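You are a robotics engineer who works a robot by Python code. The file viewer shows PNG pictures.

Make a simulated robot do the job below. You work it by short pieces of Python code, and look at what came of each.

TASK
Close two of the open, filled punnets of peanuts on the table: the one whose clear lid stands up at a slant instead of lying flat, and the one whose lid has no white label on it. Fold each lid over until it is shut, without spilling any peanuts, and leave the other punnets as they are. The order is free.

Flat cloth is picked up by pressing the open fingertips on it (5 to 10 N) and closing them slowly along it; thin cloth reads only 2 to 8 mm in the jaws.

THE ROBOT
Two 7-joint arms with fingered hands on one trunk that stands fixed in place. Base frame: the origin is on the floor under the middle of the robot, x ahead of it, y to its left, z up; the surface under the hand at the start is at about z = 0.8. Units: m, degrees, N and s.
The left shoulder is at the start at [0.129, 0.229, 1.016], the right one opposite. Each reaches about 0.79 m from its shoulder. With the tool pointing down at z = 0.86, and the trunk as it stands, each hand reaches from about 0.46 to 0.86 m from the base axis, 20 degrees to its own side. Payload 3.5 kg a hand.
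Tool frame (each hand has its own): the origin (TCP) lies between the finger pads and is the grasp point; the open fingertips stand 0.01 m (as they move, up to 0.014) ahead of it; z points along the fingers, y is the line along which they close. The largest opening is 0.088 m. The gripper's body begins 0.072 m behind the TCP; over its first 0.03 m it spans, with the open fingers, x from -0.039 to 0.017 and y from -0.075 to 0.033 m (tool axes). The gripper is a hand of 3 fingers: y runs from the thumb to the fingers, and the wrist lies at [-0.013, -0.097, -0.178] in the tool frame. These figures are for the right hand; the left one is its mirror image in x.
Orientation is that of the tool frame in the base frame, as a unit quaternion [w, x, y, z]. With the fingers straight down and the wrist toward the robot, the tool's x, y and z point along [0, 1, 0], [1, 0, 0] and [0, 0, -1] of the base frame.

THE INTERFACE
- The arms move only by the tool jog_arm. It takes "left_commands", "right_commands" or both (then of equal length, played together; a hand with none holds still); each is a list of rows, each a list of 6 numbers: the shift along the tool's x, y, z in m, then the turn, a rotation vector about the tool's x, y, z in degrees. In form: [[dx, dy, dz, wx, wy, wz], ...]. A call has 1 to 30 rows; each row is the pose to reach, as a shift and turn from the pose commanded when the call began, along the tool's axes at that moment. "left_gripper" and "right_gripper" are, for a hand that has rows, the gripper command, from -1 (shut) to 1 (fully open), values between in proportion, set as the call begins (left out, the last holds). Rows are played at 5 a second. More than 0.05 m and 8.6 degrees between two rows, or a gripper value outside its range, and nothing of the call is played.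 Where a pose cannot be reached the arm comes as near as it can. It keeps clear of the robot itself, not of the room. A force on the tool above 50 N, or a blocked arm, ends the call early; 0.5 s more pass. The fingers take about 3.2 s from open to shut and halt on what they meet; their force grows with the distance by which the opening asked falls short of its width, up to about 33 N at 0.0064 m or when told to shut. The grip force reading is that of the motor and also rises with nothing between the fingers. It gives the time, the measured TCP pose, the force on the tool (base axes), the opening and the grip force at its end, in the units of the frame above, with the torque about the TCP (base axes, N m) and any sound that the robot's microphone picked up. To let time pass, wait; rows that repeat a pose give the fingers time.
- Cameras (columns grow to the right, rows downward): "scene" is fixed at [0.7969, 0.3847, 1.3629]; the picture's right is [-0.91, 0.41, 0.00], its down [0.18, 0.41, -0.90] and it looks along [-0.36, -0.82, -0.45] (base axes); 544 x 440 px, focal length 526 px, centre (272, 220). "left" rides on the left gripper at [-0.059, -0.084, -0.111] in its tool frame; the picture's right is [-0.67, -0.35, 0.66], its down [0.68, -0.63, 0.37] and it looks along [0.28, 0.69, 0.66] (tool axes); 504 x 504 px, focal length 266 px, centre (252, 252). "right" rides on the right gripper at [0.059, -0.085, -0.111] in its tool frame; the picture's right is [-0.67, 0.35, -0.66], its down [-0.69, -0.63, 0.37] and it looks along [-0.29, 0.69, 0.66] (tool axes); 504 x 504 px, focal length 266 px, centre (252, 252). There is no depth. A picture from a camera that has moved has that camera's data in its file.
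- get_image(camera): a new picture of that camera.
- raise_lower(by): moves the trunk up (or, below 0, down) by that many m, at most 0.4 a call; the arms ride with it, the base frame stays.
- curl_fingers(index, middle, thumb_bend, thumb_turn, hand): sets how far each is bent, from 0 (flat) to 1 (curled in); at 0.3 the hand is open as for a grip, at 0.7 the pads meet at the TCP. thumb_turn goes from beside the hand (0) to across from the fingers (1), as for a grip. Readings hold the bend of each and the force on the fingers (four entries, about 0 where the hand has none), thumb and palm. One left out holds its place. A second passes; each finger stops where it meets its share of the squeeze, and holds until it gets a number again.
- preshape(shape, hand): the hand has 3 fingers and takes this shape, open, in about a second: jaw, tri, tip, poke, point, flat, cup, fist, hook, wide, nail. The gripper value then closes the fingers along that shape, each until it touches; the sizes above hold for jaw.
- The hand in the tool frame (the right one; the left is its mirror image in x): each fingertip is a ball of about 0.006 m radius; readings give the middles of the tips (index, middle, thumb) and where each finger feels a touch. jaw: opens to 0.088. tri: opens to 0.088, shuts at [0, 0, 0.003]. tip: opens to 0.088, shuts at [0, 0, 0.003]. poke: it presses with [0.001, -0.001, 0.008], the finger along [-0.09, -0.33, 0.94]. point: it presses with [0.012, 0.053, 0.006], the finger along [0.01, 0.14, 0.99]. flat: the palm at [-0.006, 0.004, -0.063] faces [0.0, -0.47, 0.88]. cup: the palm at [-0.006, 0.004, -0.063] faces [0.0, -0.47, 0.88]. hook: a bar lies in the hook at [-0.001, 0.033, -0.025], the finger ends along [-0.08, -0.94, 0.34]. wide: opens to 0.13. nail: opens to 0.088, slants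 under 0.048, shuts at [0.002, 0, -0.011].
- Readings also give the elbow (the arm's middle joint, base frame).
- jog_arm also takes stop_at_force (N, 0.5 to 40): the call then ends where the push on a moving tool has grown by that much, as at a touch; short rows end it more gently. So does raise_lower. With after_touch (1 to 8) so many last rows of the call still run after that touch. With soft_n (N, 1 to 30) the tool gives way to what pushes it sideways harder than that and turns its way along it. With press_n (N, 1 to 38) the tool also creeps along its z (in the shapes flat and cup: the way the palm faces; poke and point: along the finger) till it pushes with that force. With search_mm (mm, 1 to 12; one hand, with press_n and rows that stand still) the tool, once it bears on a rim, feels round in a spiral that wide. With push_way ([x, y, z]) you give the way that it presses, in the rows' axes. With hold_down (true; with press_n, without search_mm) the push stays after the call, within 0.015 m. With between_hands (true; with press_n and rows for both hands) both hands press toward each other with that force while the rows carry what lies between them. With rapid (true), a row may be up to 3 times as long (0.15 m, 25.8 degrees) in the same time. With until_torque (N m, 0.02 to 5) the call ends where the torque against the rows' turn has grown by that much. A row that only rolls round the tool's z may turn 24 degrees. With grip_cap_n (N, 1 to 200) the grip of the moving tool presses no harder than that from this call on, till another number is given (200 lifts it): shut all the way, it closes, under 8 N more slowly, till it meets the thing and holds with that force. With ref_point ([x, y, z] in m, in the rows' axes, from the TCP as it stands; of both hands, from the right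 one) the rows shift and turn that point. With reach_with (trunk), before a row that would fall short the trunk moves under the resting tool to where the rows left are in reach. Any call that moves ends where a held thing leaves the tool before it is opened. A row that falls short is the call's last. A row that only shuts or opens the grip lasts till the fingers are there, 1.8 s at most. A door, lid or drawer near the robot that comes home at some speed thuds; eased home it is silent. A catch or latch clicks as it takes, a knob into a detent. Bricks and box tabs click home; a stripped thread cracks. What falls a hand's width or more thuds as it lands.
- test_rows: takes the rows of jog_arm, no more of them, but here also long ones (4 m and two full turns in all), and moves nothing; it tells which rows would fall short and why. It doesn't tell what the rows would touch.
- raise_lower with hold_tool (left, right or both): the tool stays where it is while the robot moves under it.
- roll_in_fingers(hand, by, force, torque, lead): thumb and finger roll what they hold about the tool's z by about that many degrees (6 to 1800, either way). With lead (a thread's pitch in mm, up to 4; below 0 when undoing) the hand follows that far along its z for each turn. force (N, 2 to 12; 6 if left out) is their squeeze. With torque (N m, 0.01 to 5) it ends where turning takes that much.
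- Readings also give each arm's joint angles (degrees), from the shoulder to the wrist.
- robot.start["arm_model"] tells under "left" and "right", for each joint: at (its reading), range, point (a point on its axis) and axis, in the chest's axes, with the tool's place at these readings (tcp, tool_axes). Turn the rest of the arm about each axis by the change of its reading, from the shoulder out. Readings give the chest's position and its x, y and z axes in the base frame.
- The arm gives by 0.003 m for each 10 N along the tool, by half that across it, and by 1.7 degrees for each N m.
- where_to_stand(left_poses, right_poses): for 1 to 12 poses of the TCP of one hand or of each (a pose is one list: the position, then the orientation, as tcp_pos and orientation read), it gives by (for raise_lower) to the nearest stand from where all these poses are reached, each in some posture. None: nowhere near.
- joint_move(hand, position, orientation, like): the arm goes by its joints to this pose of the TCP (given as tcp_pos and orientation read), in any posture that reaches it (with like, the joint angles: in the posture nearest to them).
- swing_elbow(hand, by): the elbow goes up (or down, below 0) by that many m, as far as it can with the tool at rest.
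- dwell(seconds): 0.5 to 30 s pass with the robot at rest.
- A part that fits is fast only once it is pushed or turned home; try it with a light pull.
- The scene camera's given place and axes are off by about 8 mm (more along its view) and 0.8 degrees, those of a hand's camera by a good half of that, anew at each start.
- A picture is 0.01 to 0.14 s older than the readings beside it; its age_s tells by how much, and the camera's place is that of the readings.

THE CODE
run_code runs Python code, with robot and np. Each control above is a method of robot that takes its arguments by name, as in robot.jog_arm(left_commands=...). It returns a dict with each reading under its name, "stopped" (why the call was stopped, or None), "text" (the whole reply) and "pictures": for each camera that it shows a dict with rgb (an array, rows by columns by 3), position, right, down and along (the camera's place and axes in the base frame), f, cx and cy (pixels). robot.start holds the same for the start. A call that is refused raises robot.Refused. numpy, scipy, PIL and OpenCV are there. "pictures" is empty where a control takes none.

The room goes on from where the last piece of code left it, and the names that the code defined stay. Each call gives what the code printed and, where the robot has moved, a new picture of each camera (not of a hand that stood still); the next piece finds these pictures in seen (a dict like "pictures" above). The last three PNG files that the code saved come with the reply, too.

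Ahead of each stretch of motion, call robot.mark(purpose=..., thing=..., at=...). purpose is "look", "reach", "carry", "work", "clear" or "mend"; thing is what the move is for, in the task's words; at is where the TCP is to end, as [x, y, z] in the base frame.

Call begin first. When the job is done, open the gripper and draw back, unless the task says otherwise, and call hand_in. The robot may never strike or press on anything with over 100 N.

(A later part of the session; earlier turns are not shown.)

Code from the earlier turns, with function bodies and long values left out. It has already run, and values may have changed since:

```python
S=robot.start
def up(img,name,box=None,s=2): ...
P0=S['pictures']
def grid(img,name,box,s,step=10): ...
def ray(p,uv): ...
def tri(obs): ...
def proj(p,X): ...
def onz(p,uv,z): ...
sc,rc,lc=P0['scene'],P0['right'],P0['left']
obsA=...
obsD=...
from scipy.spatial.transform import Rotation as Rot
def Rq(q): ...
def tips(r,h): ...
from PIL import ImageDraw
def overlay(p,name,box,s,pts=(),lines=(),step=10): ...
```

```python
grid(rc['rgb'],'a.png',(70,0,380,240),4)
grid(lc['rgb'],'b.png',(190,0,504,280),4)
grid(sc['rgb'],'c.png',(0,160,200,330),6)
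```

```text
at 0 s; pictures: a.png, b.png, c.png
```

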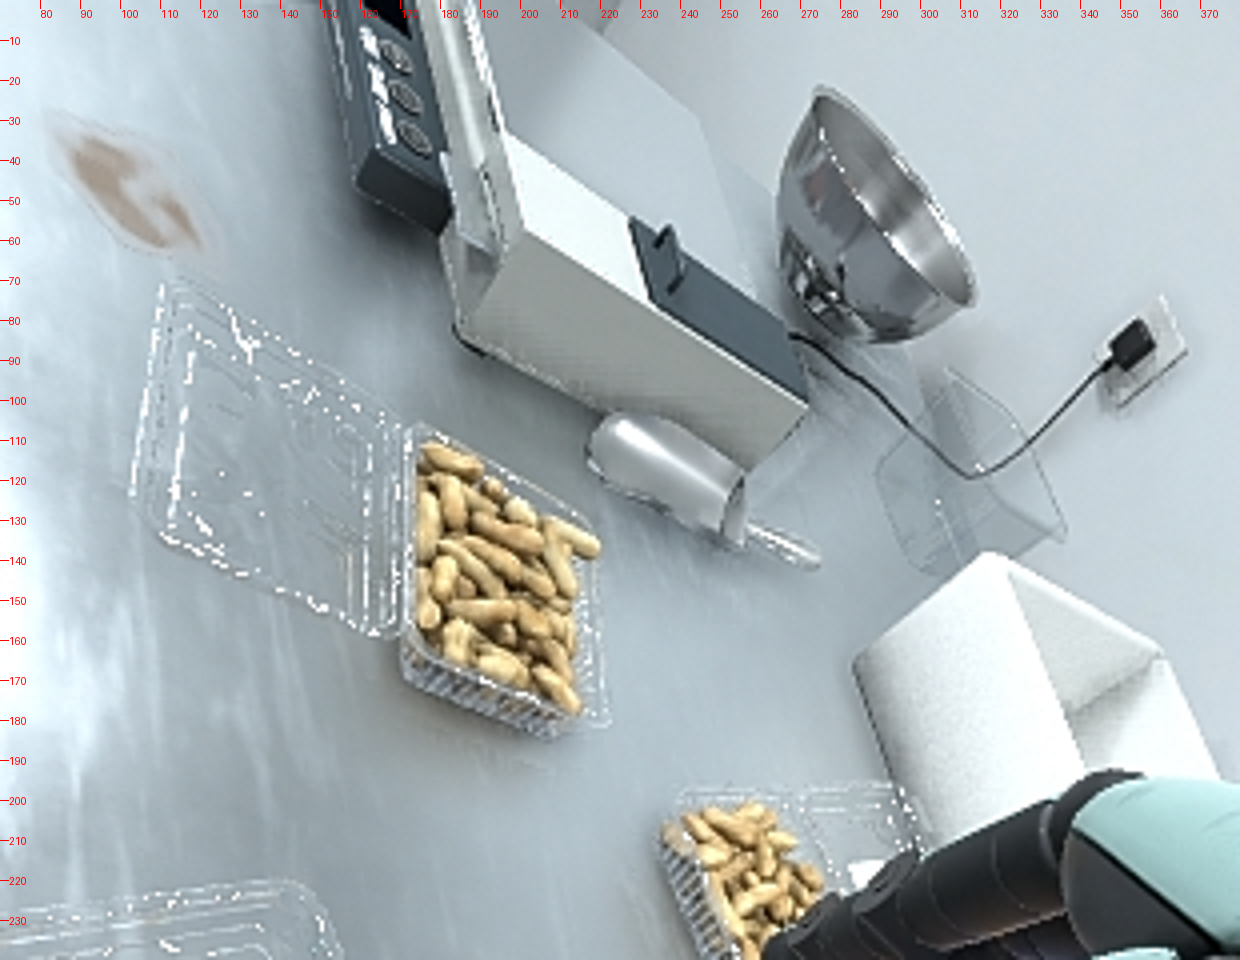

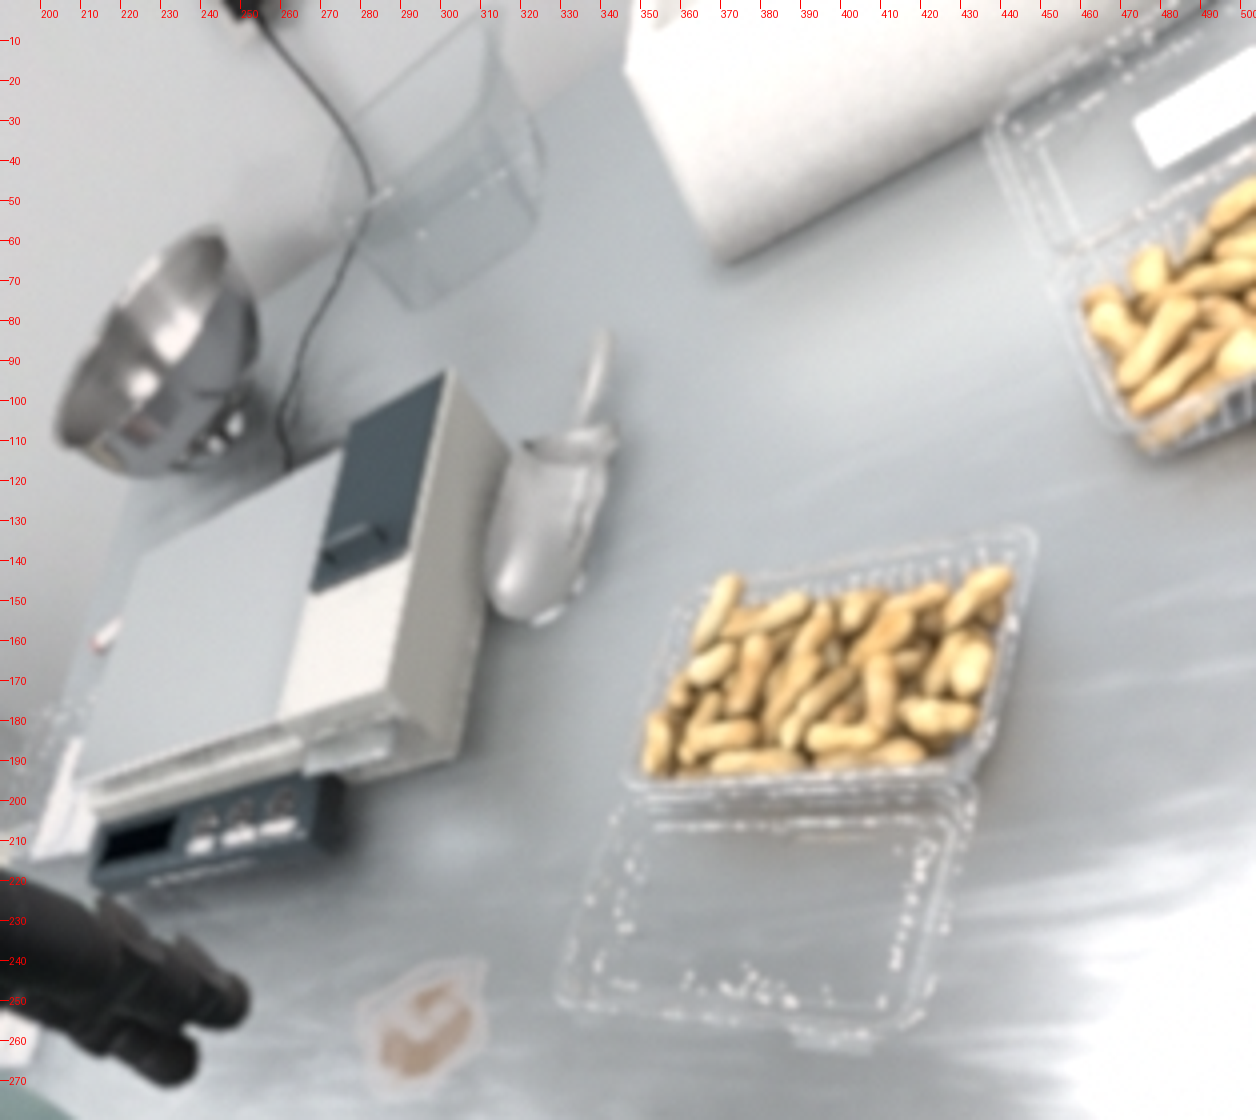

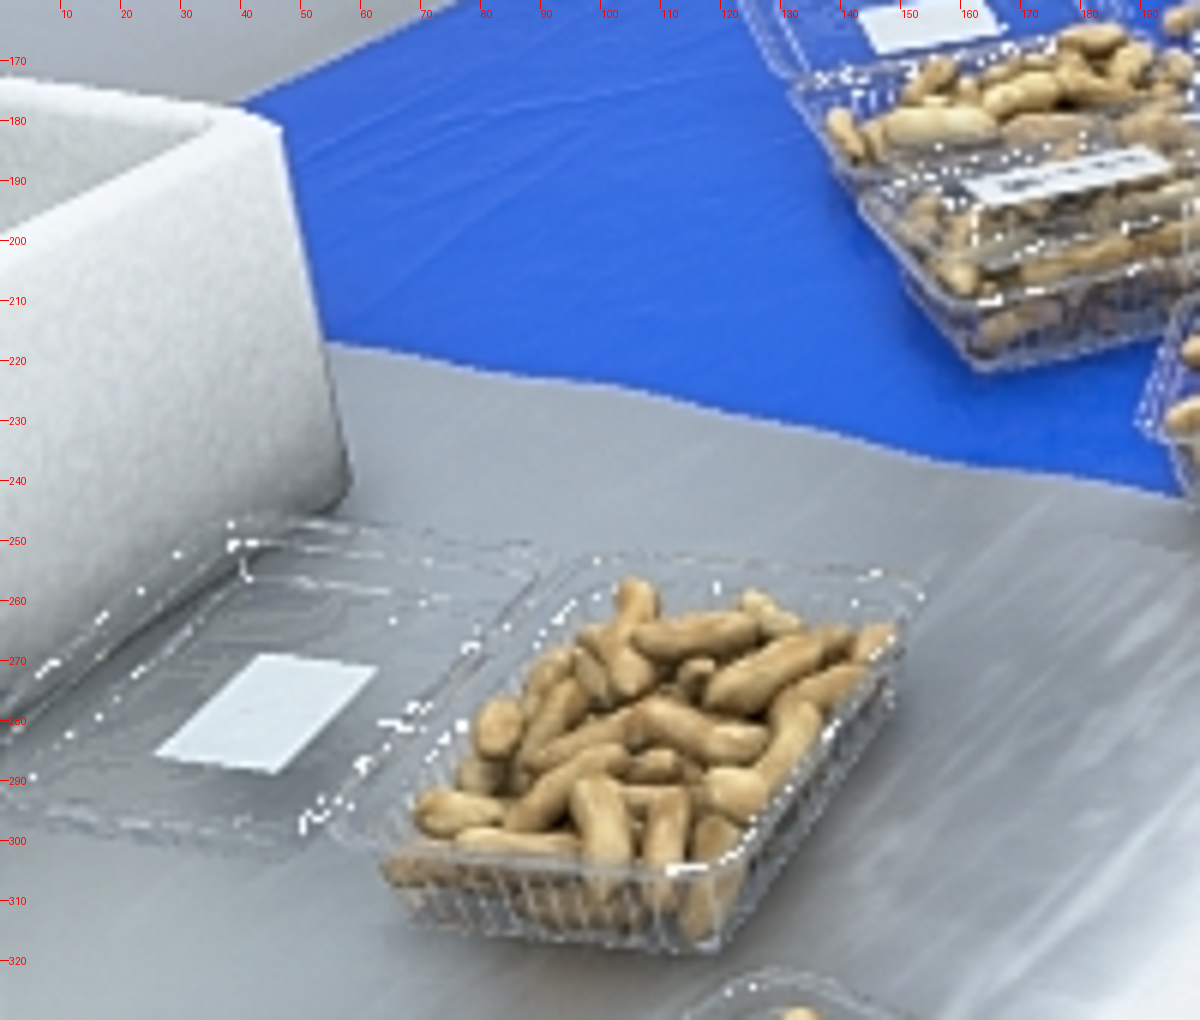

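```python
from scipy.optimize import least_squares
for k in P0: P0[k]['name']=k
obsX={'dark1':[(rc,(227,54)),(lc,(267.5,148.5))],'dark2':[(rc,(232.5,75)),(lc,(292,138.5))],'dark3':[(rc,(271.5,101)),(lc,(301.5,92.5))],
'btn1':[(rc,(173.5,34.5)),(lc,(260,200.5))],'btn3':[(rc,(169,14)),(lc,(241.5,205.5))],
'stain':[(rc,(120,62)),(lc,(305.5,245))],'scoop':[(rc,(274.5,141)),(lc,(341,83))],'box':[(rc,(283.5,166)),(lc,(371.5,66))],
'Blab1':[(sc,(25.5,285.7)),(lc,(473,29.5))],'Blab2':[(sc,(46,289)),(lc,(479,42.5)),(rc,(281.5,215.5))]}
OBS={**obsA,**obsD,**obsX}; OBS.pop('bot c3')
W={k:(0.5 if k in('c1','c2','c3','c4','l1','l2','hinge r','hinge l','lid tr','box','scoop','stain') else 1.4) for k in OBS}
tl,tr=tips(S,'left'),tips(S,'right')
FIX=[(sc,tl[0],(360,143.5),0.8),(sc,tl[1],(367,149.5),0.8),(sc,tr[0],(322,119),1),(sc,tr[1],(317.5,117.8),1),
(rc,tr[0],(268,239.5),.7),(rc,tr[1],(280.5,253.5),.7),(rc,tr[2],(211,382),.3),(lc,tl[0],(244.5,250),.7),(lc,tl[1],(232,264),.7),(lc,tl[2],(314,406),.3)]
names=['scene','right','left']
def corr(p,c):
    # c: 3 shift, 3 rotvec, both in camera axes
    B=np.array([p['right'],p['down'],p['along']]).T
    B2=B@Rot.from_rotvec(c[3:]).as_matrix()
    q=dict(p);q['position']=np.array(p['position'])+B@c[:3];q['right'],q['down'],q['along']=B2.T
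    return q
def bundle(OBS,W,FIX,zpri={}):
    keys=list(OBS)
    X0=np.array([tri(OBS[k])[0] for k in keys])
    def f(v):
        C={n:v[6*i:6*i+6] for i,n in enumerate(names)};X=v[18:].reshape(-1,3);r=[];cache={}
        def cp(p):
            if id(p) not in cache: cache[id(p)]=corr(p,C[p['name']])
            return cache[id(p)]
        for k,x in zip(keys,X):
            for p,uv in OBS[k]: r+=list((proj(cp(p),x)-uv)*W[k])
            if k in zpri: r.append((x[2]-zpri[k][0])/zpri[k][1])
        for p,x,uv,w in FIX: r+=list((proj(cp(p),x)-uv)*w)
        for n in names:
            s=1 if n=='scene' else .55
            r+=list(C[n][:3]/(np.array([.008,.008,.012])*s))+list(C[n][3:]/(np.radians(.8)*s))
        return np.array(r)
    res=least_squares(f,np.r_[np.zeros(18),X0.ravel()],loss='soft_l1',f_scale=2)
    v=res.x
    return {n:v[6*i:6*i+6] for i,n in enumerate(names)},dict(zip(keys,v[18:].reshape(-1,3))),res
CC,XX,res=bundle(OBS,W,FIX)
for n in names: print(n,CC[n][:3],np.degrees(CC[n][3:]))
cam=lambda p: corr(p,CC[p['name']])
for k in XX: print(k,XX[k],[np.round(proj(cam(p),XX[k])-uv,1).tolist() for p,uv in OBS[k]])
print([np.round(proj(cam(p),x)-uv,1).tolist() for p,x,uv,w in FIX],res.cost)
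```

```text
scene [0.0037 0.0024 0.0149] [ 0.2984 -0.7475  0.086 ]
right [-0.0035  0.002  -0.0081] [ 0.141  -0.3549  0.3595]
left [-0.0036 -0.0036  0.0011] [ 0.2703 -0.0874  0.302 ]
c1 [ 0.7319 -0.3557  0.8372] [[-0.1, -0.1], [0.5, -0.0], [0.1, 0.5]]
c2 [ 0.6568 -0.248   0.8396] [[0.8, 1.4], [0.4, -1.3], [0.9, -1.4]]
c3 [ 0.7945 -0.1511  0.8339] [[0.2, 0.0], [-0.2, 0.5], [-0.7, -0.4]]
c4 [ 0.8708 -0.2556  0.8358] [[0.4, 0.5], [0.6, -0.4], [0.1, -0.5]]
l1 [ 0.58   -0.151   0.8443] [[-0.1, -0.1], [0.3, 0.1], [-0.1, 0.4]]
l2 [ 0.7153 -0.0494  0.8454] [[-0.6, 0.1], [-0.1, -0.7]]
tipnut [ 0.8347 -0.269   0.8456] [[0.4, 0.4], [0.3, -0.1], [-0.1, -0.5]]
lab tl [ 0.4286 -0.7553  0.8901] [[0.1, 0.2], [0.2, -0.0]]
lab tr [ 0.3731 -0.7325  0.8893] [[0.1, 0.2], [0.1, -0.0]]
lab br [ 0.3817 -0.7138  0.8611] [[-0.1, -0.1], [-0.1, 0.0]]
lab bl [ 0.4366 -0.7382  0.8614] [[-0.2, -0.2], [-0.2, 0.1]]
hinge r [ 0.3565 -0.6502  0.8391] [[0.1, 0.1], [0.1, -0.0]]
hinge l [ 0.5103 -0.7223  0.8399] [[-0.5, -0.7], [-0.8, 0.2]]
lid tr [ 0.3232 -0.7214  0.9422] [[-0.2, -0.2], [-0.2, 0.0]]
F lab tl [ 0.565  -1.1111  0.8326] [[-0.1, -0.2], [-0.2, 0.0]]
F lab tr [ 0.5036 -1.1145  0.8325] [[0.0, 0.1], [0.1, -0.0]]
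F lab br [ 0.5016 -1.075   0.8233] [[0.1, 0.1], [0.1, -0.0]]
F lab bl [ 0.5631 -1.0731  0.8227] [[0.0, 0.1], [0.1, -0.0]]
C lab1 [ 0.4215 -0.3494  0.8195] [[-0.0, -0.0], [-0.0, 0.0]]
C lab2 [ 0.3685 -0.3191  0.8217] [[-0.4, -0.1], [-0.3, 0.0]]
C lab3 [ 0.3883 -0.2842  0.8232] [[-0.4, -0.1], [-0.3, 0.0]]
C lab4 [ 0.4403 -0.3128  0.8219] [[-0.4, -0.2], [-0.4, 0.1]]
table joint [ 0.2496 -0.3909  0.8118] [[0.4, 0.1], [0.2, -0.0]]
dark1 [ 1.0662 -0.1188  0.8976] [[-0.2, 0.0], [-0.0, -0.2]]
dark2 [ 1.0029 -0.1761  0.9   ] [[0.1, -0.0], [0.0, 0.0]]
dark3 [ 1.1261 -0.2876  0.8934] [[0.3, -0.1], [0.1, 0.2]]
btn1 [ 0.9996 -0.0024  0.8459] [[0.0, -0.0], [0.0, 0.0]]
btn3 [1.0473 0.051  0.8495] [[-0.1, 0.0], [-0.0, -0.1]]
stain [ 0.7975 -0.017   0.8079] [[0.0, -0.0], [0.0, 0.0]]
scoop [ 1.1164 -0.383   0.8229] [[0.4, -0.1], [0.1, 0.3]]
box [ 1.0988 -0.4643  0.7974] [[-0.1, 0.0], [-0.0, -0.1]]
Blab1 [ 0.8866 -0.5573  0.8216] [[-0.1, -0.2], [0.1, 0.2]]
Blab2 [ 0.8524 -0.5346  0.8186] [[-0.0, -0.0], [0.0, 0.1], [0.1, 0.0]]
[[0.1, 0.3], [-0.2, -0.7], [0.4, 0.3], [0.7, 0.2], [0.9, 1.9], [-0.4, -0.2], [0.1, -5.3], [0.1, 0.4], [-0.3, -0.2], [-0.6, 0.0]] 11.17319264388288
at 0 s; pictures: none, as the robot has not moved
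```

```python
robot.mark(purpose="reach",thing="the slanted lid of the punnet",at=[0.33,-0.74,0.95])
r=robot.preshape(shape="flat",hand="right")
print(r['text'])
```

```text
time: 0.9
left_tcp_pos: [0.4649, -0.0424, 1.1946]
left_orientation: [-0.001, 0.707, 0.707, 0.0]
left_ft_force: [0.2, 0.2, -0.5]
left_wrist_torque: [0.01, 0.0, 0.02]
left_grip_width: 0.0878
left_grasp_force: 0.1
left_shape: jaw
left_bend: [0.3, 0.3, 0.3, 0.97]
left_finger forces: [0.0, 0.0, 0.0, 0.0, 0.0, 0.0]
left_fingertips: [[-0.0052, 0.0492, 0.0021], [0.0087, 0.0502, 0.0029], [-0.0003, -0.0503, 0.0003]]
left_joint angles: [168.3, 39.5, -89.9, 75.0, -107.3, 116.0, -148.9]
left_elbow: [0.2864, 0.2303, 1.2749]
right_tcp_pos: [0.3194, -0.3954, 1.1171]
right_orientation: [-0.002, 0.707, 0.708, 0.0]
right_ft_force: [0.0, 0.0, 0.0]
right_wrist_torque: [-0.02, -0.02, -0.01]
right_grip_width: 0.0
right_grasp_force: 0.1
right_shape: flat
right_bend: [0.01, 0.04, 0.32, 0.1]
right_finger forces: [0.0, 0.0, 0.0, 0.2, 0.1, 0.0]
right_fingertips: [[0.0097, 0.0775, -0.0173], [-0.0092, 0.0851, -0.0132], [0.041, 0.0432, -0.0387]]
right_joint angles: [-46.4, 94.7, 128.2, 114.1, 164.4, -137.1, 84.4]
right_elbow: [0.0864, -0.5304, 1.0748]
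trunk travel left (down, up): [-0.088, 0.367]
chest position: [0.0774, -0.0024, 0.9937]
chest axes: [[0.9376, 0.0006, -0.3478], [0.0, 1.0, 0.0017], [0.3478, -0.0016, 0.9376]]
at 1 s; pictures: scene, right
```

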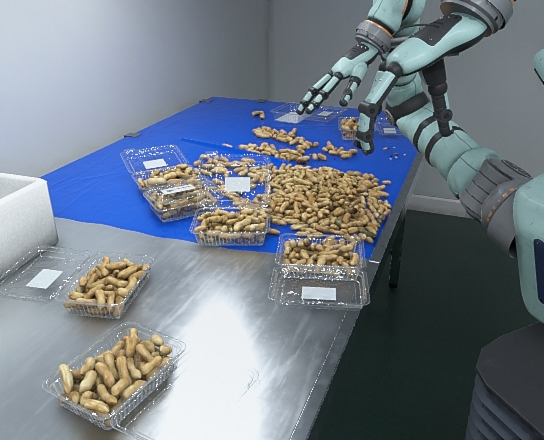

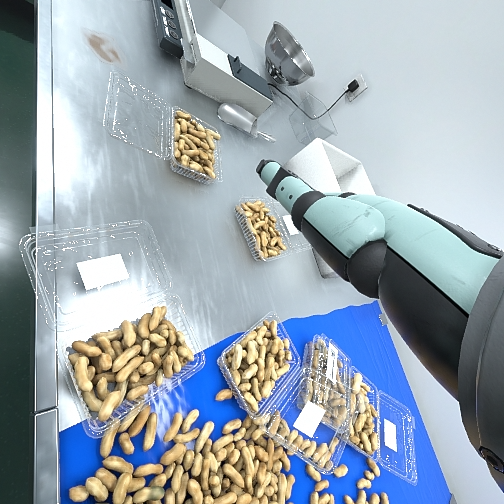

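```python
def grab(*ns):
    out={}
    for n in ns:
        g=robot.get_image(camera=n); p=g['pictures'][n]; p['name']=n; out[n]=p
    return out
def grabavg(n,k=6):
    ps=[grab(n)[n] for _ in range(k)]
    p=ps[-1]; p['rgb']=np.mean([q['rgb'] for q in ps],0).round().astype(np.uint8); return p
g=robot.get_image(camera='scene'); print(g.keys()); print(g['text'][:600])
P1={n:grabavg(n,3) for n in ('scene','right')}
r1=r
overlay(cam(P1['scene']),'a.png',(285,10,415,130),8,list(tips(r,'right')))
grid(P1['right']['rgb'],'b.png',(205,300,375,485),6)
```

```text
dict_keys(['stopped', 'text', 'taken', 'pictures'])
taken
at 1 s; pictures: a.png, b.png
```

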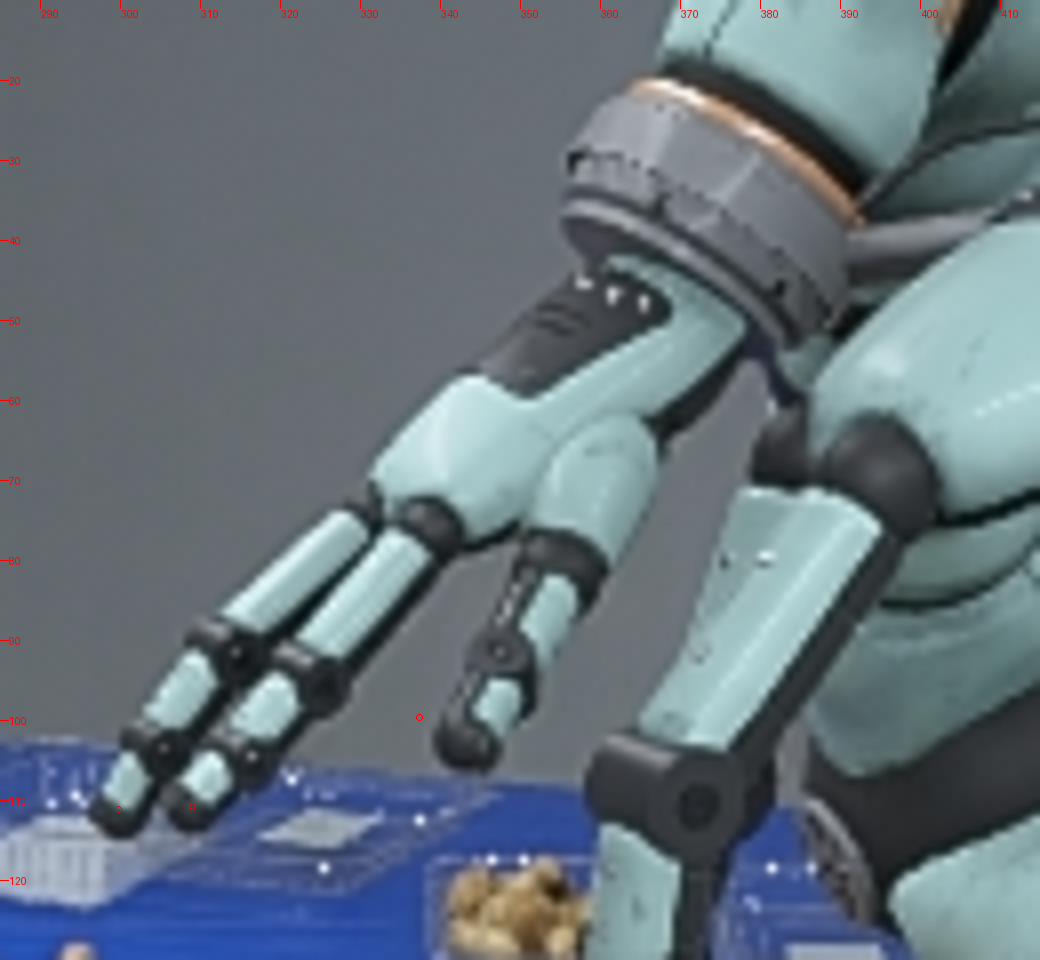

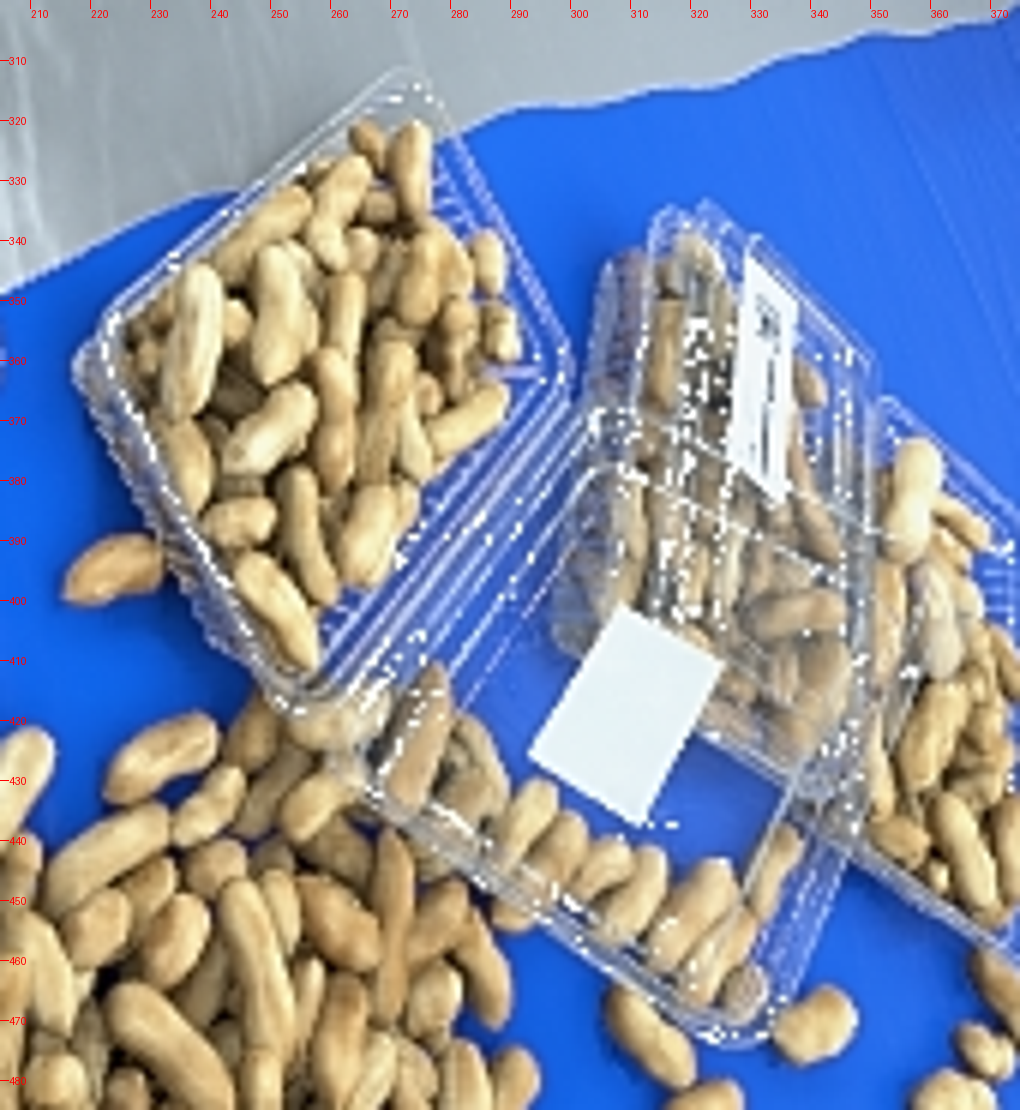

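```python
rc1=P1['right']
for k,o in {'front r':[(sc,(266,233)),(rc1,(219,353))],'front l':[(sc,(187.5,233.5)),(rc1,(273,308))]}.items():
    print(k,*tri([(cam(p),uv) for p,uv in o]))
LEN,WID,DOME=0.169,0.130,0.02
Z=np.array([0,0,1.])
class Pun:
    def __init__(s,H,ang,th): s.H=np.array(H,float); s.ang=ang; s.th=th
    @property
    def t(s): a=np.radians(s.ang); return np.array([np.cos(a),np.sin(a),0])
    @property
    def h(s): return np.cross(Z,s.t)
    def lid(s,r,n=0,a=0,th=None):
        th=np.radians(s.th if th is None else th)
        return s.H+a*s.h+r*(np.cos(th)*s.t+np.sin(th)*Z)+n*(-np.sin(th)*s.t+np.cos(th)*Z)
    def loc(s,X): d=np.array(X)-s.H; return np.stack([d@s.t,d@s.h,d@Z],-1)
    def lines(s,th=None):
        q=[(0,-1),(1,-1),(1,1),(0,1),(0,-1)]
        return [[s.lid(a*WID,0,b*LEN/2,0) for a,b in q],[s.lid(a*WID,0,b*LEN/2,th) for a,b in q],
                [s.lid(.016+a*(WID-.032),DOME,b*(LEN/2-.016),th) for a,b in q]]
D=Pun([0.4335,-0.686,0.839],66,128); A=Pun([0.726,-0.1995,0.838],-54.5,177)
overlay(cam(P1['scene']),'a.png',(170,135,300,260),8,[D.lid(WID/2,DOME)],D.lines())
overlay(cam(rc1),'b.png',(205,300,375,485),6,[D.lid(WID/2,DOME)],D.lines())
overlay(cam(lc),'c.png',(320,120,460,275),7,[],A.lines())
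print(D.loc([XX[k] for k in ('lab tl','lab tr','lab br','lab bl')]))
```

```text
front r [ 0.412  -0.5382  0.8374] [[0.7, 0.6], [1.1, -0.3]]
front l [ 0.5647 -0.6075  0.8361] [[0.3, 0.4], [0.5, -0.1]]
[[-0.0653 -0.0237  0.0511]
 [-0.0671  0.0363  0.0503]
 [-0.0464  0.036   0.0221]
 [-0.0464 -0.024   0.0224]]
at 1 s; pictures: a.png, b.png, c.png
```

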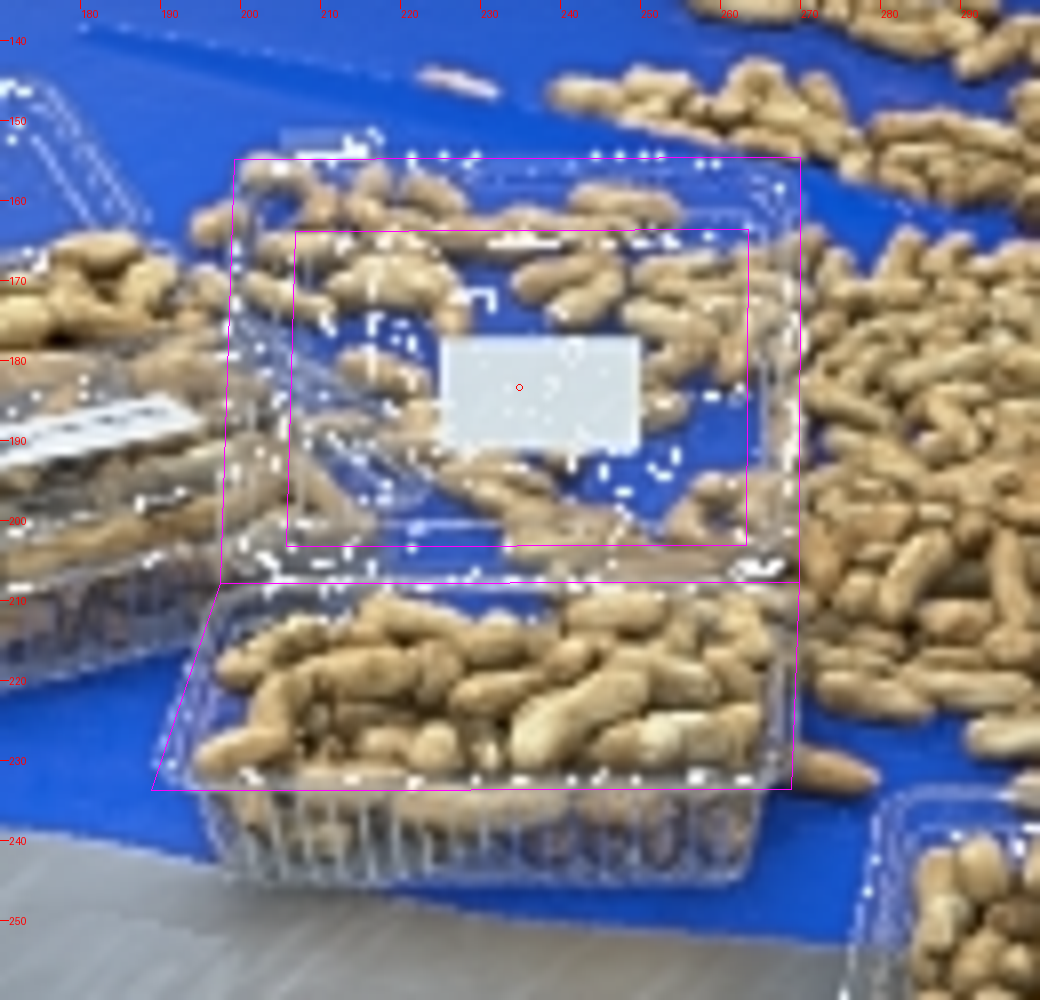

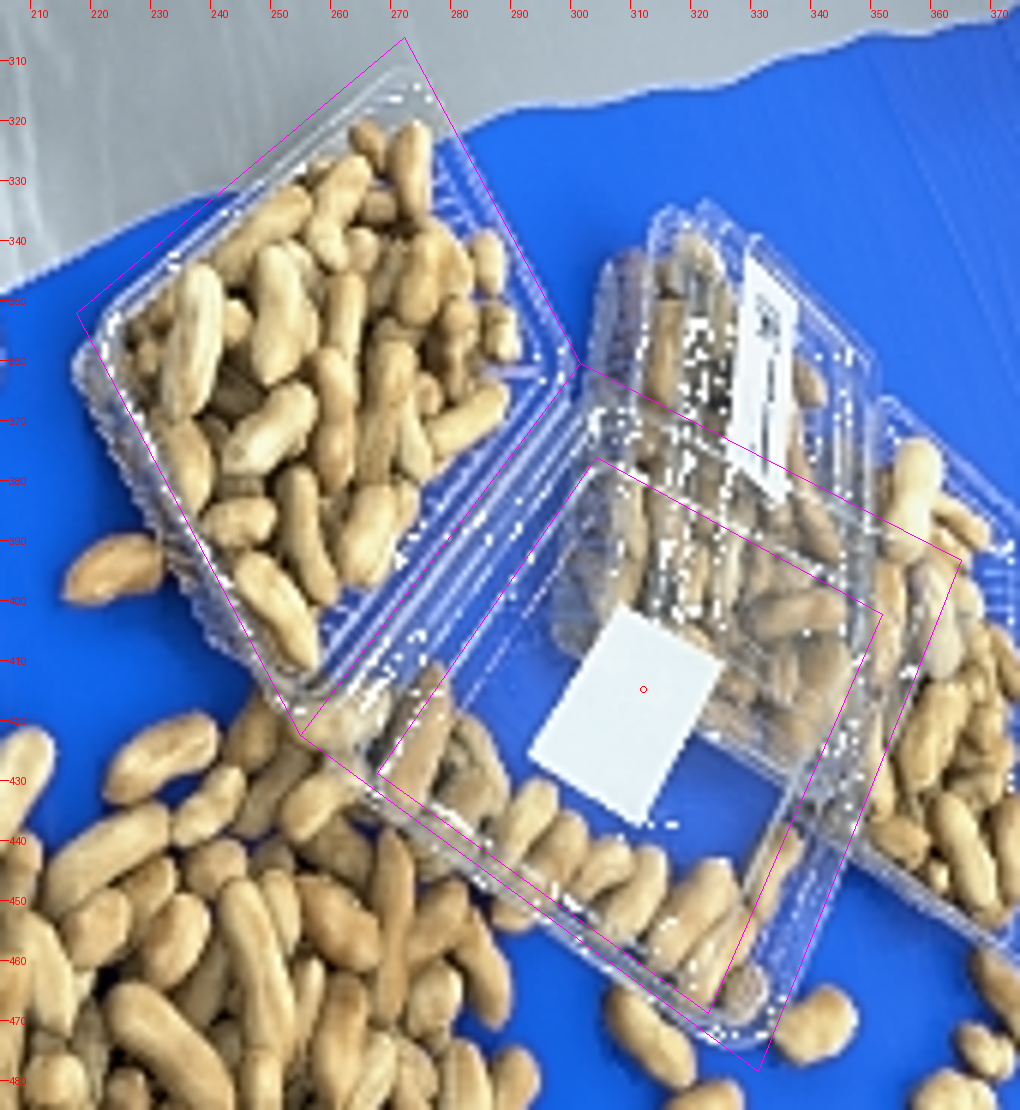

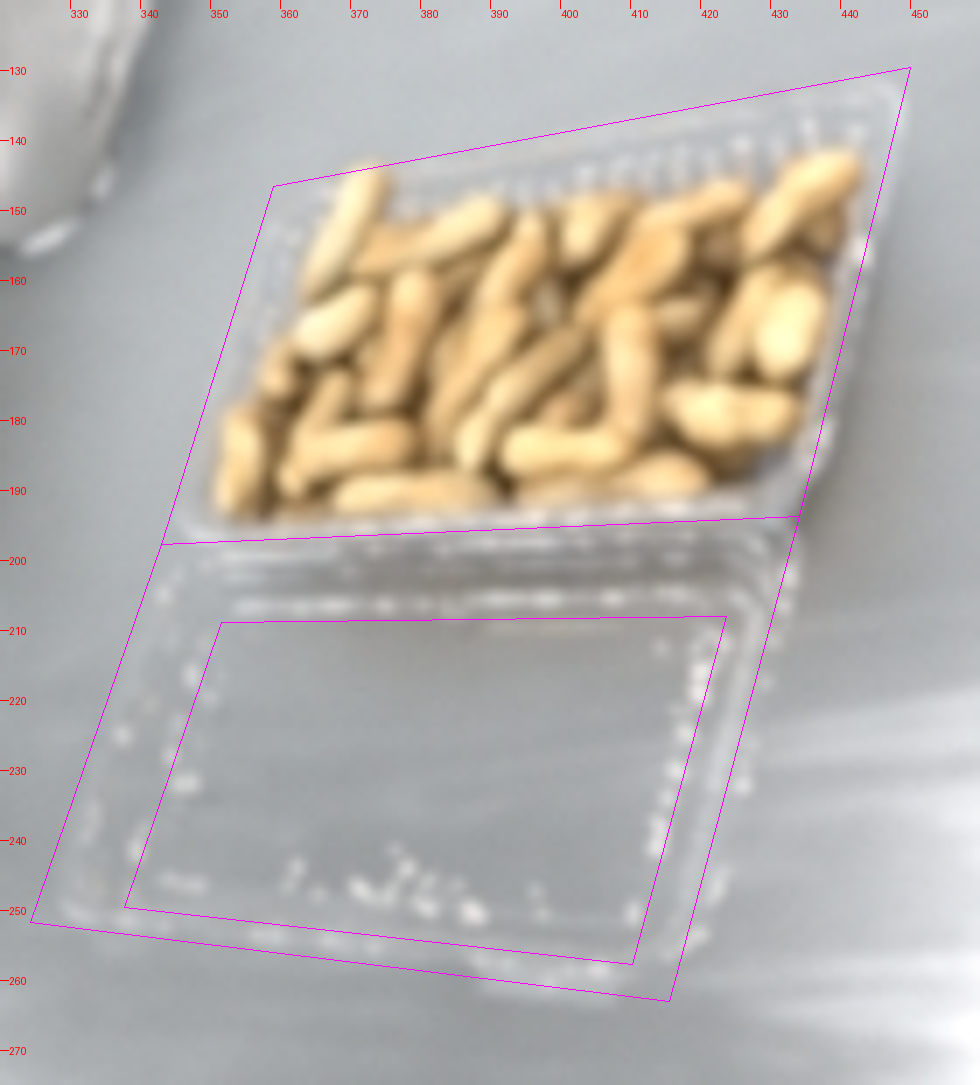

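```python
WID=0.127
R0=np.array([[0,1,0],[1,0,0],[0,0,-1.]])
def ORI(yaw,pitch=0,roll=0): return Rot.from_euler('ZYX',[yaw,pitch,roll],degrees=True).as_matrix()@R0
TIP=np.array([-0.009,0.085,-0.013])
th_tip=tri([(cam(P1['scene']),(343.3,102.3)),(cam(rc1),(264,169))]); print(th_tip, (th_tip[0]-r1['right_tcp_pos'])@Rq(r1['right_orientation']))
def seg(ps,n=8): return np.concatenate([np.linspace(a,b,n) for a,b in zip(ps[:-1],ps[1:])])
FING=np.r_[seg([(-0.011,0.024,-0.075),(-0.01,0.058,-0.047),TIP]),seg([(0.009,0.018,-0.075),(0.0095,0.05,-0.047),(0.0097,0.0775,-0.0173)])]
THUMB=seg([(0.02,-0.01,-0.09),(0.044,0.031,-0.032)],12)
def lid_dist(Pn,X,th):
    L=Pn.loc(X);c,s=np.cos(np.radians(th)),np.sin(np.radians(th))
    q=np.stack([L[:,0]*c+L[:,2]*s,L[:,1],-L[:,0]*s+L[:,2]*c],-1)
    def box(lo,hi): return np.linalg.norm(np.maximum(0,np.maximum(np.array(lo)-q,q-np.array(hi))),axis=1)
    return np.minimum(box([0,-LEN/2,0],[WID,LEN/2,.002]),box([.011,-LEN/2+.011,0],[WID-.011,LEN/2-.011,DOME]))
SH=np.array([0.129,-0.229,1.016])
def sim(Pn,path):
    th=Pn.th
    for p,R in path:
        o=p-R@TIP;F=o+FING@R.T;T=o+THUMB@R.T
        while th>0 and lid_dist(Pn,F,th).min()<0.0065: th-=0.5
        d=lid_dist(Pn,F,th)
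        w=o+R@[-0.013,-0.097,-0.178]
        print(Pn.loc(p),'lid',th,'at',d.argmin(),'gap %.3f'%(d.min()-.0065),'thumb %.3f'%(lid_dist(Pn,T,th).min()-.009),'wrist %.3f'%np.linalg.norm(w-SH),w)
def cur(r): R=Rq(r['right_orientation']); return np.array(r['right_tcp_pos']),R
def rows_of(path,base):
    p0,Rb=base
    return [list(Rb.T@(p-R@TIP-p0))+list(np.degrees(Rot.from_matrix(Rb.T@R).as_rotvec())) for p,R in path]
def lerp(a,b,s): return np.array(a)*(1-s)+np.array(b)*s
def sweepD():
    out=[]
    for th in np.linspace(137,10,19):
        s=np.clip((100-th)/90,0,1)
        rr=np.interp(th,[60,137],[0.100,0.112]); nn=np.interp(th,[90,137],[0.026,0.016])
        out.append((D.lid(rr,nn,0,th),ORI(*lerp((-28,15,15),(-25,8,3),s))))
    return out
RD=ORI(-28,15,15)
pre=[(D.H-0.135*D.t+Z*0.15,RD),(D.H-0.135*D.t+Z*0.11,RD),(D.H-0.13*D.t+Z*0.08,RD),(D.H-0.112*D.t+Z*0.068,RD)]
path=pre+sweepD()
sim(D,path)
print(robot.test_rows(right_commands=rows_of(path,cur(r)))['text'])
```

```text
(array([ 0.3571, -0.3481,  1.1543]), [[-0.8, -1.2], [-4.2, 1.1]]) [ 0.0473  0.0377 -0.0372]
[-0.135  0.     0.15 ] lid 128 at 31 gap 0.066 thumb 0.086 wrist 0.594 [ 0.2377 -0.7872  1.1891]
[-0.135  0.     0.11 ] lid 128 at 31 gap 0.037 thumb 0.046 wrist 0.584 [ 0.2377 -0.7872  1.1491]
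[-0.13 -0.    0.08] lid 128 at 31 gap 0.022 thumb 0.016 wrist 0.574 [ 0.2397 -0.7826  1.1191]
[-0.112 -0.     0.068] lid 128 at 31 gap 0.001 thumb 0.011 wrist 0.557 [ 0.247  -0.7661  1.1071]
[-0.0928 -0.      0.0647] lid 118.0 at 28 gap 0.000 thumb 0.003 wrist 0.542 [ 0.2548 -0.7486  1.1037]
[-0.0846  0.      0.0738] lid 112.5 at 28 gap 0.001 thumb 0.003 wrist 0.537 [ 0.2582 -0.7411  1.1128]
[-0.0756  0.      0.0819] lid 107.5 at 29 gap 0.000 thumb 0.004 wrist 0.532 [ 0.2619 -0.7329  1.1209]
[-0.0658  0.      0.0889] lid 102.0 at 30 gap 0.000 thumb 0.005 wrist 0.526 [ 0.2658 -0.724   1.128 ]
[-0.0555  0.      0.0948] lid 96.0 at 31 gap 0.000 thumb 0.006 wrist 0.519 [ 0.27   -0.7145  1.1338]
[-0.0447  0.      0.0995] lid 90.0 at 31 gap 0.001 thumb 0.009 wrist 0.512 [ 0.2744 -0.7046  1.1386]
[-0.0335  0.      0.103 ] lid 84.5 at 31 gap 0.000 thumb 0.012 wrist 0.503 [ 0.2787 -0.6925  1.1416]
[-0.0216  0.      0.1053] lid 78.5 at 31 gap 0.001 thumb 0.015 wrist 0.493 [ 0.2831 -0.6791  1.1433]
[-0.0087 -0.      0.1061] lid 72.0 at 31 gap 0.001 thumb 0.018 wrist 0.481 [ 0.2879 -0.6648  1.1434]
[ 0.0041 -0.      0.1053] lid 66.0 at 31 gap 0.000 thumb 0.020 wrist 0.469 [ 0.2926 -0.6505  1.1419]
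[ 0.0165 -0.      0.103 ] lid 59.5 at 31 gap 0.001 thumb 0.023 wrist 0.458 [ 0.2972 -0.6366  1.1388]
[ 0.0285 -0.      0.0993] lid 53.5 at 31 gap 0.000 thumb 0.026 wrist 0.446 [ 0.3015 -0.623   1.1342]
[ 0.0405 -0.      0.095 ] lid 47.5 at 31 gap 0.000 thumb 0.029 wrist 0.435 [ 0.3058 -0.6095  1.1291]
[ 0.0519 -0.      0.0893] lid 41.5 at 31 gap 0.000 thumb 0.031 wrist 0.423 [ 0.3099 -0.5965  1.1224]
[0.0625 0.     0.0823] lid 35.5 at 31 gap 0.000 thumb 0.034 wrist 0.412 [ 0.3136 -0.5843  1.1143]
[ 0.0721 -0.      0.074 ] lid 29.5 at 31 gap 0.000 thumb 0.036 wrist 0.402 [ 0.3169 -0.5729  1.1049]
[ 0.0807 -0.      0.0646] lid 23.5 at 31 gap 0.001 thumb 0.038 wrist 0.392 [ 0.3197 -0.5625  1.0944]
[0.088  0.     0.0542] lid 16.5 at 15 gap 0.000 thumb 0.039 wrist 0.383 [ 0.322  -0.5532  1.0828]
[ 0.094 -0.     0.043] lid 9.5 at 15 gap 0.000 thumb 0.040 wrist 0.375 [ 0.3238 -0.5451  1.0703]
right hand would fall short: row 1 (row 1: the arm is stretched; short by 0.009 m and 1.0 degrees; another posture of the arm reaches the last pose; with reach_with the robot looks for a place from which the rows are in reach)
right fingertips at the last pose, as now bent (base frame): [[0.473, -0.581, 0.891], [0.471, -0.6, 0.885], [0.457, -0.54, 0.918]]
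at 1 s; pictures: scene
```

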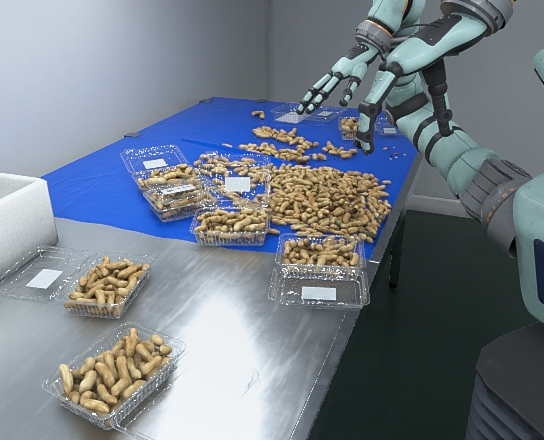

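```python
p,R=path[-1]
print((np.array([[0.473, -0.581, 0.891], [0.471, -0.6, 0.885], [0.457, -0.54, 0.918]])-(p-R@TIP))@R)
THUMB=seg([(0.02,-0.01,-0.09),(0.047,0.035,-0.035)],12)
oD0=(-36,22,18); oD1=(-28,8,0)
def sweepD():
    out=[]
    for th in np.linspace(137,10,19):
        s=np.clip((100-th)/90,0,1)
        rr=np.interp(th,[60,137],[0.100,0.114]); nn=np.interp(th,[90,137],[0.026,0.016])
        out.append((D.lid(rr,nn,0,th),ORI(*lerp(oD0,oD1,s))))
    return out
RD=ORI(*oD0)
pre=[(D.H-0.10*D.t+Z*0.15+0.02*D.h,RD),(D.H-0.12*D.t+Z*0.11+0.005*D.h,RD),(D.H-0.12*D.t+Z*0.085,RD),(D.H-0.11*D.t+Z*0.07,RD)]
path=pre+sweepD()
sim(D,path)
print(robot.test_rows(right_commands=rows_of(path,cur(r)))['text'])
```

```text
[[ 0.0093  0.0769 -0.02  ]
 [-0.009   0.0839 -0.0159]
 [ 0.0408  0.0416 -0.0407]]
[-0.1   0.02  0.15] lid 128 at 15 gap 0.048 thumb 0.099 wrist 0.566 [ 0.253  -0.7486  1.2015]
[-0.12   0.005  0.11 ] lid 128 at 31 gap 0.026 thumb 0.056 wrist 0.578 [ 0.2586 -0.773   1.1615]
[-0.12   0.     0.085] lid 128 at 31 gap 0.017 thumb 0.031 wrist 0.575 [ 0.2631 -0.775   1.1365]
[-0.11 -0.    0.07] lid 128 at 31 gap 0.000 thumb 0.023 wrist 0.564 [ 0.2672 -0.7659  1.1215]
[-0.0943 -0.      0.066 ] lid 118.5 at 28 gap 0.001 thumb 0.011 wrist 0.552 [ 0.2736 -0.7516  1.1176]
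[-0.0858  0.      0.0752] lid 113.0 at 29 gap 0.001 thumb 0.011 wrist 0.547 [ 0.2771 -0.7438  1.1267]
[-0.0765  0.      0.0833] lid 108.0 at 30 gap 0.000 thumb 0.013 wrist 0.542 [ 0.2809 -0.7353  1.1348]
[-0.0665  0.      0.0902] lid 102.0 at 30 gap 0.001 thumb 0.014 wrist 0.536 [ 0.2849 -0.7261  1.1417]
[-0.0559  0.      0.096 ] lid 96.5 at 31 gap 0.000 thumb 0.017 wrist 0.530 [ 0.2892 -0.7165  1.1475]
[-0.0449  0.      0.1006] lid 90.5 at 31 gap 0.001 thumb 0.020 wrist 0.523 [ 0.2937 -0.7064  1.1521]
[-0.0336  0.      0.1039] lid 85.0 at 31 gap 0.000 thumb 0.022 wrist 0.513 [ 0.2976 -0.6932  1.1548]
[-0.0216  0.      0.106 ] lid 79.0 at 31 gap 0.000 thumb 0.024 wrist 0.501 [ 0.3015 -0.6783  1.1558]
[-0.0086  0.      0.1066] lid 72.5 at 31 gap 0.000 thumb 0.027 wrist 0.488 [ 0.3057 -0.6625  1.1552]
[0.0042 0.     0.1056] lid 66.0 at 31 gap 0.001 thumb 0.029 wrist 0.475 [ 0.3097 -0.6469  1.1528]
[0.0166 0.     0.1031] lid 59.5 at 31 gap 0.001 thumb 0.031 wrist 0.462 [ 0.3134 -0.6316  1.1488]
[ 0.0285 -0.      0.0993] lid 53.5 at 31 gap 0.000 thumb 0.032 wrist 0.449 [ 0.3168 -0.6167  1.1433]
[ 0.0405 -0.      0.095 ] lid 47.5 at 31 gap 0.000 thumb 0.035 wrist 0.436 [ 0.3202 -0.6018  1.1372]
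[ 0.0519 -0.      0.0893] lid 41.0 at 31 gap 0.001 thumb 0.038 wrist 0.423 [ 0.3232 -0.5875  1.1296]
[0.0625 0.     0.0823] lid 35.0 at 31 gap 0.001 thumb 0.040 wrist 0.411 [ 0.3258 -0.5739  1.1203]
[ 0.0721 -0.      0.074 ] lid 29.5 at 31 gap 0.000 thumb 0.041 wrist 0.398 [ 0.3279 -0.5612  1.1097]
[ 0.0807 -0.      0.0646] lid 23.5 at 31 gap 0.000 thumb 0.042 wrist 0.387 [ 0.3295 -0.5496  1.0978]
[0.088  0.     0.0542] lid 16.5 at 15 gap 0.000 thumb 0.044 wrist 0.376 [ 0.3306 -0.5391  1.0847]
[ 0.094 -0.     0.043] lid 9.5 at 15 gap 0.000 thumb 0.044 wrist 0.366 [ 0.331  -0.5299  1.0707]
every row is in reach
right fingertips at the last pose, as now bent (base frame): [[0.474, -0.58, 0.89], [0.471, -0.6, 0.885], [0.461, -0.538, 0.915]]
at 1 s; pictures: scene
```

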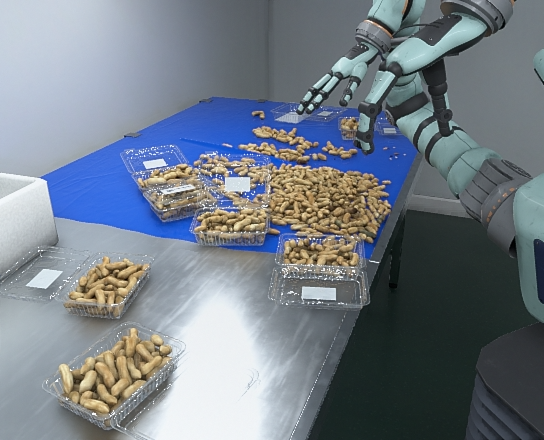

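```python
from scipy.interpolate import PchipInterpolator
from scipy.spatial.transform import Slerp
def tippose(r): p,R=cur(r); return p+R@TIP,R
def flow(keys,n,ease=True):
    P=np.array([k[0] for k in keys]);Rs=Rot.from_matrix([k[1] for k in keys])
    ds=np.linalg.norm(np.diff(P,axis=0),axis=1)+0.1*(Rs[:-1].inv()*Rs[1:]).magnitude()
    s=np.r_[0,np.cumsum(ds)];s/=s[-1]
    w=np.ones(n)
    if ease: w[:2]=[.35,.7]; w[-3:]=[.75,.5,.25]
    u=np.clip(np.cumsum(w)/w.sum(),0,1)
    return list(zip(PchipInterpolator(s,P)(u),Slerp(s,Rs)(u).as_matrix()))
def steps(rows):
    a=np.r_[[np.zeros(6)],rows];Rr=Rot.from_rotvec(a[:,3:],degrees=True)
    return np.linalg.norm(np.diff(a[:,:3],axis=0),axis=1).max(),np.degrees((Rr[:-1].inv()*Rr[1:]).magnitude()).max()
def tcp_of(k): return [round(float(x),3) for x in k[0]-k[1]@TIP]
def show(r):
    print('\n'.join(l for l in r['text'].split('\n') if not l.startswith(('left_','chest axes','trunk'))))
    print('stopped',r['stopped'],'tips',tips(r,'right'))
def go(path,purpose,thing,**kw):
    global r
    rows=rows_of(path,cur(r)); print('steps',steps(rows))
    t=robot.test_rows(right_commands=rows)['text']
    if 'every row is in reach' not in t: print(t); return
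    robot.mark(purpose=purpose,thing=thing,at=tcp_of(path[-1]))
    r=robot.jog_arm(right_commands=rows,**kw); show(r)
TD="the slanted lid of the punnet"
keys=[tippose(r),(D.H-0.085*D.t+Z*0.16+0.02*D.h,RD),(D.H-0.116*D.t+Z*0.112+0.004*D.h,RD),(D.H-0.118*D.t+Z*0.088,RD)]
go(flow(keys,16),"reach",TD)
print(D.loc(tips(r,'right')))
```

```text
steps (np.float64(0.03421210934934535), np.float64(4.19884840430436))
time: 4.7
right_tcp_pos: [0.3265, -0.7366, 0.9493]
right_orientation: [-0.238, 0.876, 0.415, 0.052]
right_ft_force: [0.6, 1.0, -0.7]
right_wrist_torque: [-0.04, 0.05, 0.01]
right_grip_width: 0.0
right_grasp_force: 0.1
right_shape: flat
right_bend: [0.03, 0.0, 0.7, 0.0]
right_finger forces: [0.0, 0.0, 0.0, 0.1, 0.0, 0.1]
right_fingertips: [[0.0091, 0.0775, -0.0166], [-0.0098, 0.0893, -0.0162], [0.0337, 0.0476, -0.0394]]
right_joint angles: [-43.8, 100.6, 72.6, 33.6, 148.0, -116.8, 32.0]
right_elbow: [0.1286, -0.5312, 1.0639]
right joints allow a turn about the tool's z of: [70.0, -10.0]
chest position: [0.0774, -0.0022, 0.9944]
stopped None tips [[ 0.3925 -0.7798  0.9376]
 [ 0.3891 -0.7993  0.9273]
 [ 0.3884 -0.7568  0.9759]]
[[-0.1024 -0.0007  0.0986]
 [-0.1216 -0.0055  0.0883]
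 [-0.0831  0.0124  0.1369]]
at 5 s; pictures: scene, right
```

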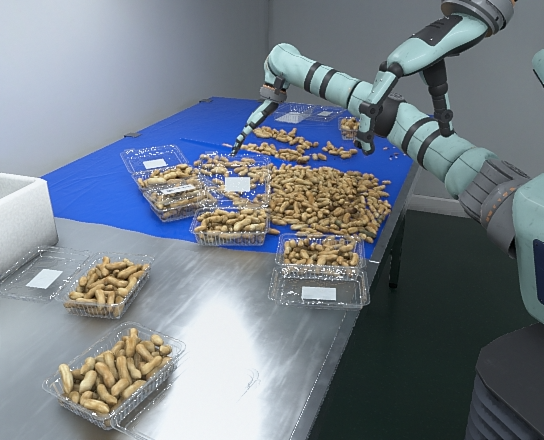

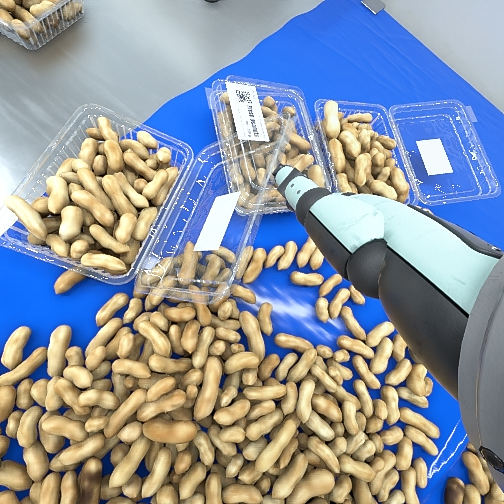

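```python
P2={n:dict(seen[n],name=n) for n in seen}; r2=r
overlay(cam(P2['right']),'a.png',(0,70,330,320),4,list(tips(r,'right')),D.lines())
grid(P2['right']['rgb'],'b.png',(0,70,330,320),4)
overlay(cam(P2['scene']),'c.png',(170,90,300,260),6,list(tips(r,'right')),D.lines())
```

```text
at 5 s; pictures: a.png, b.png, c.png
```

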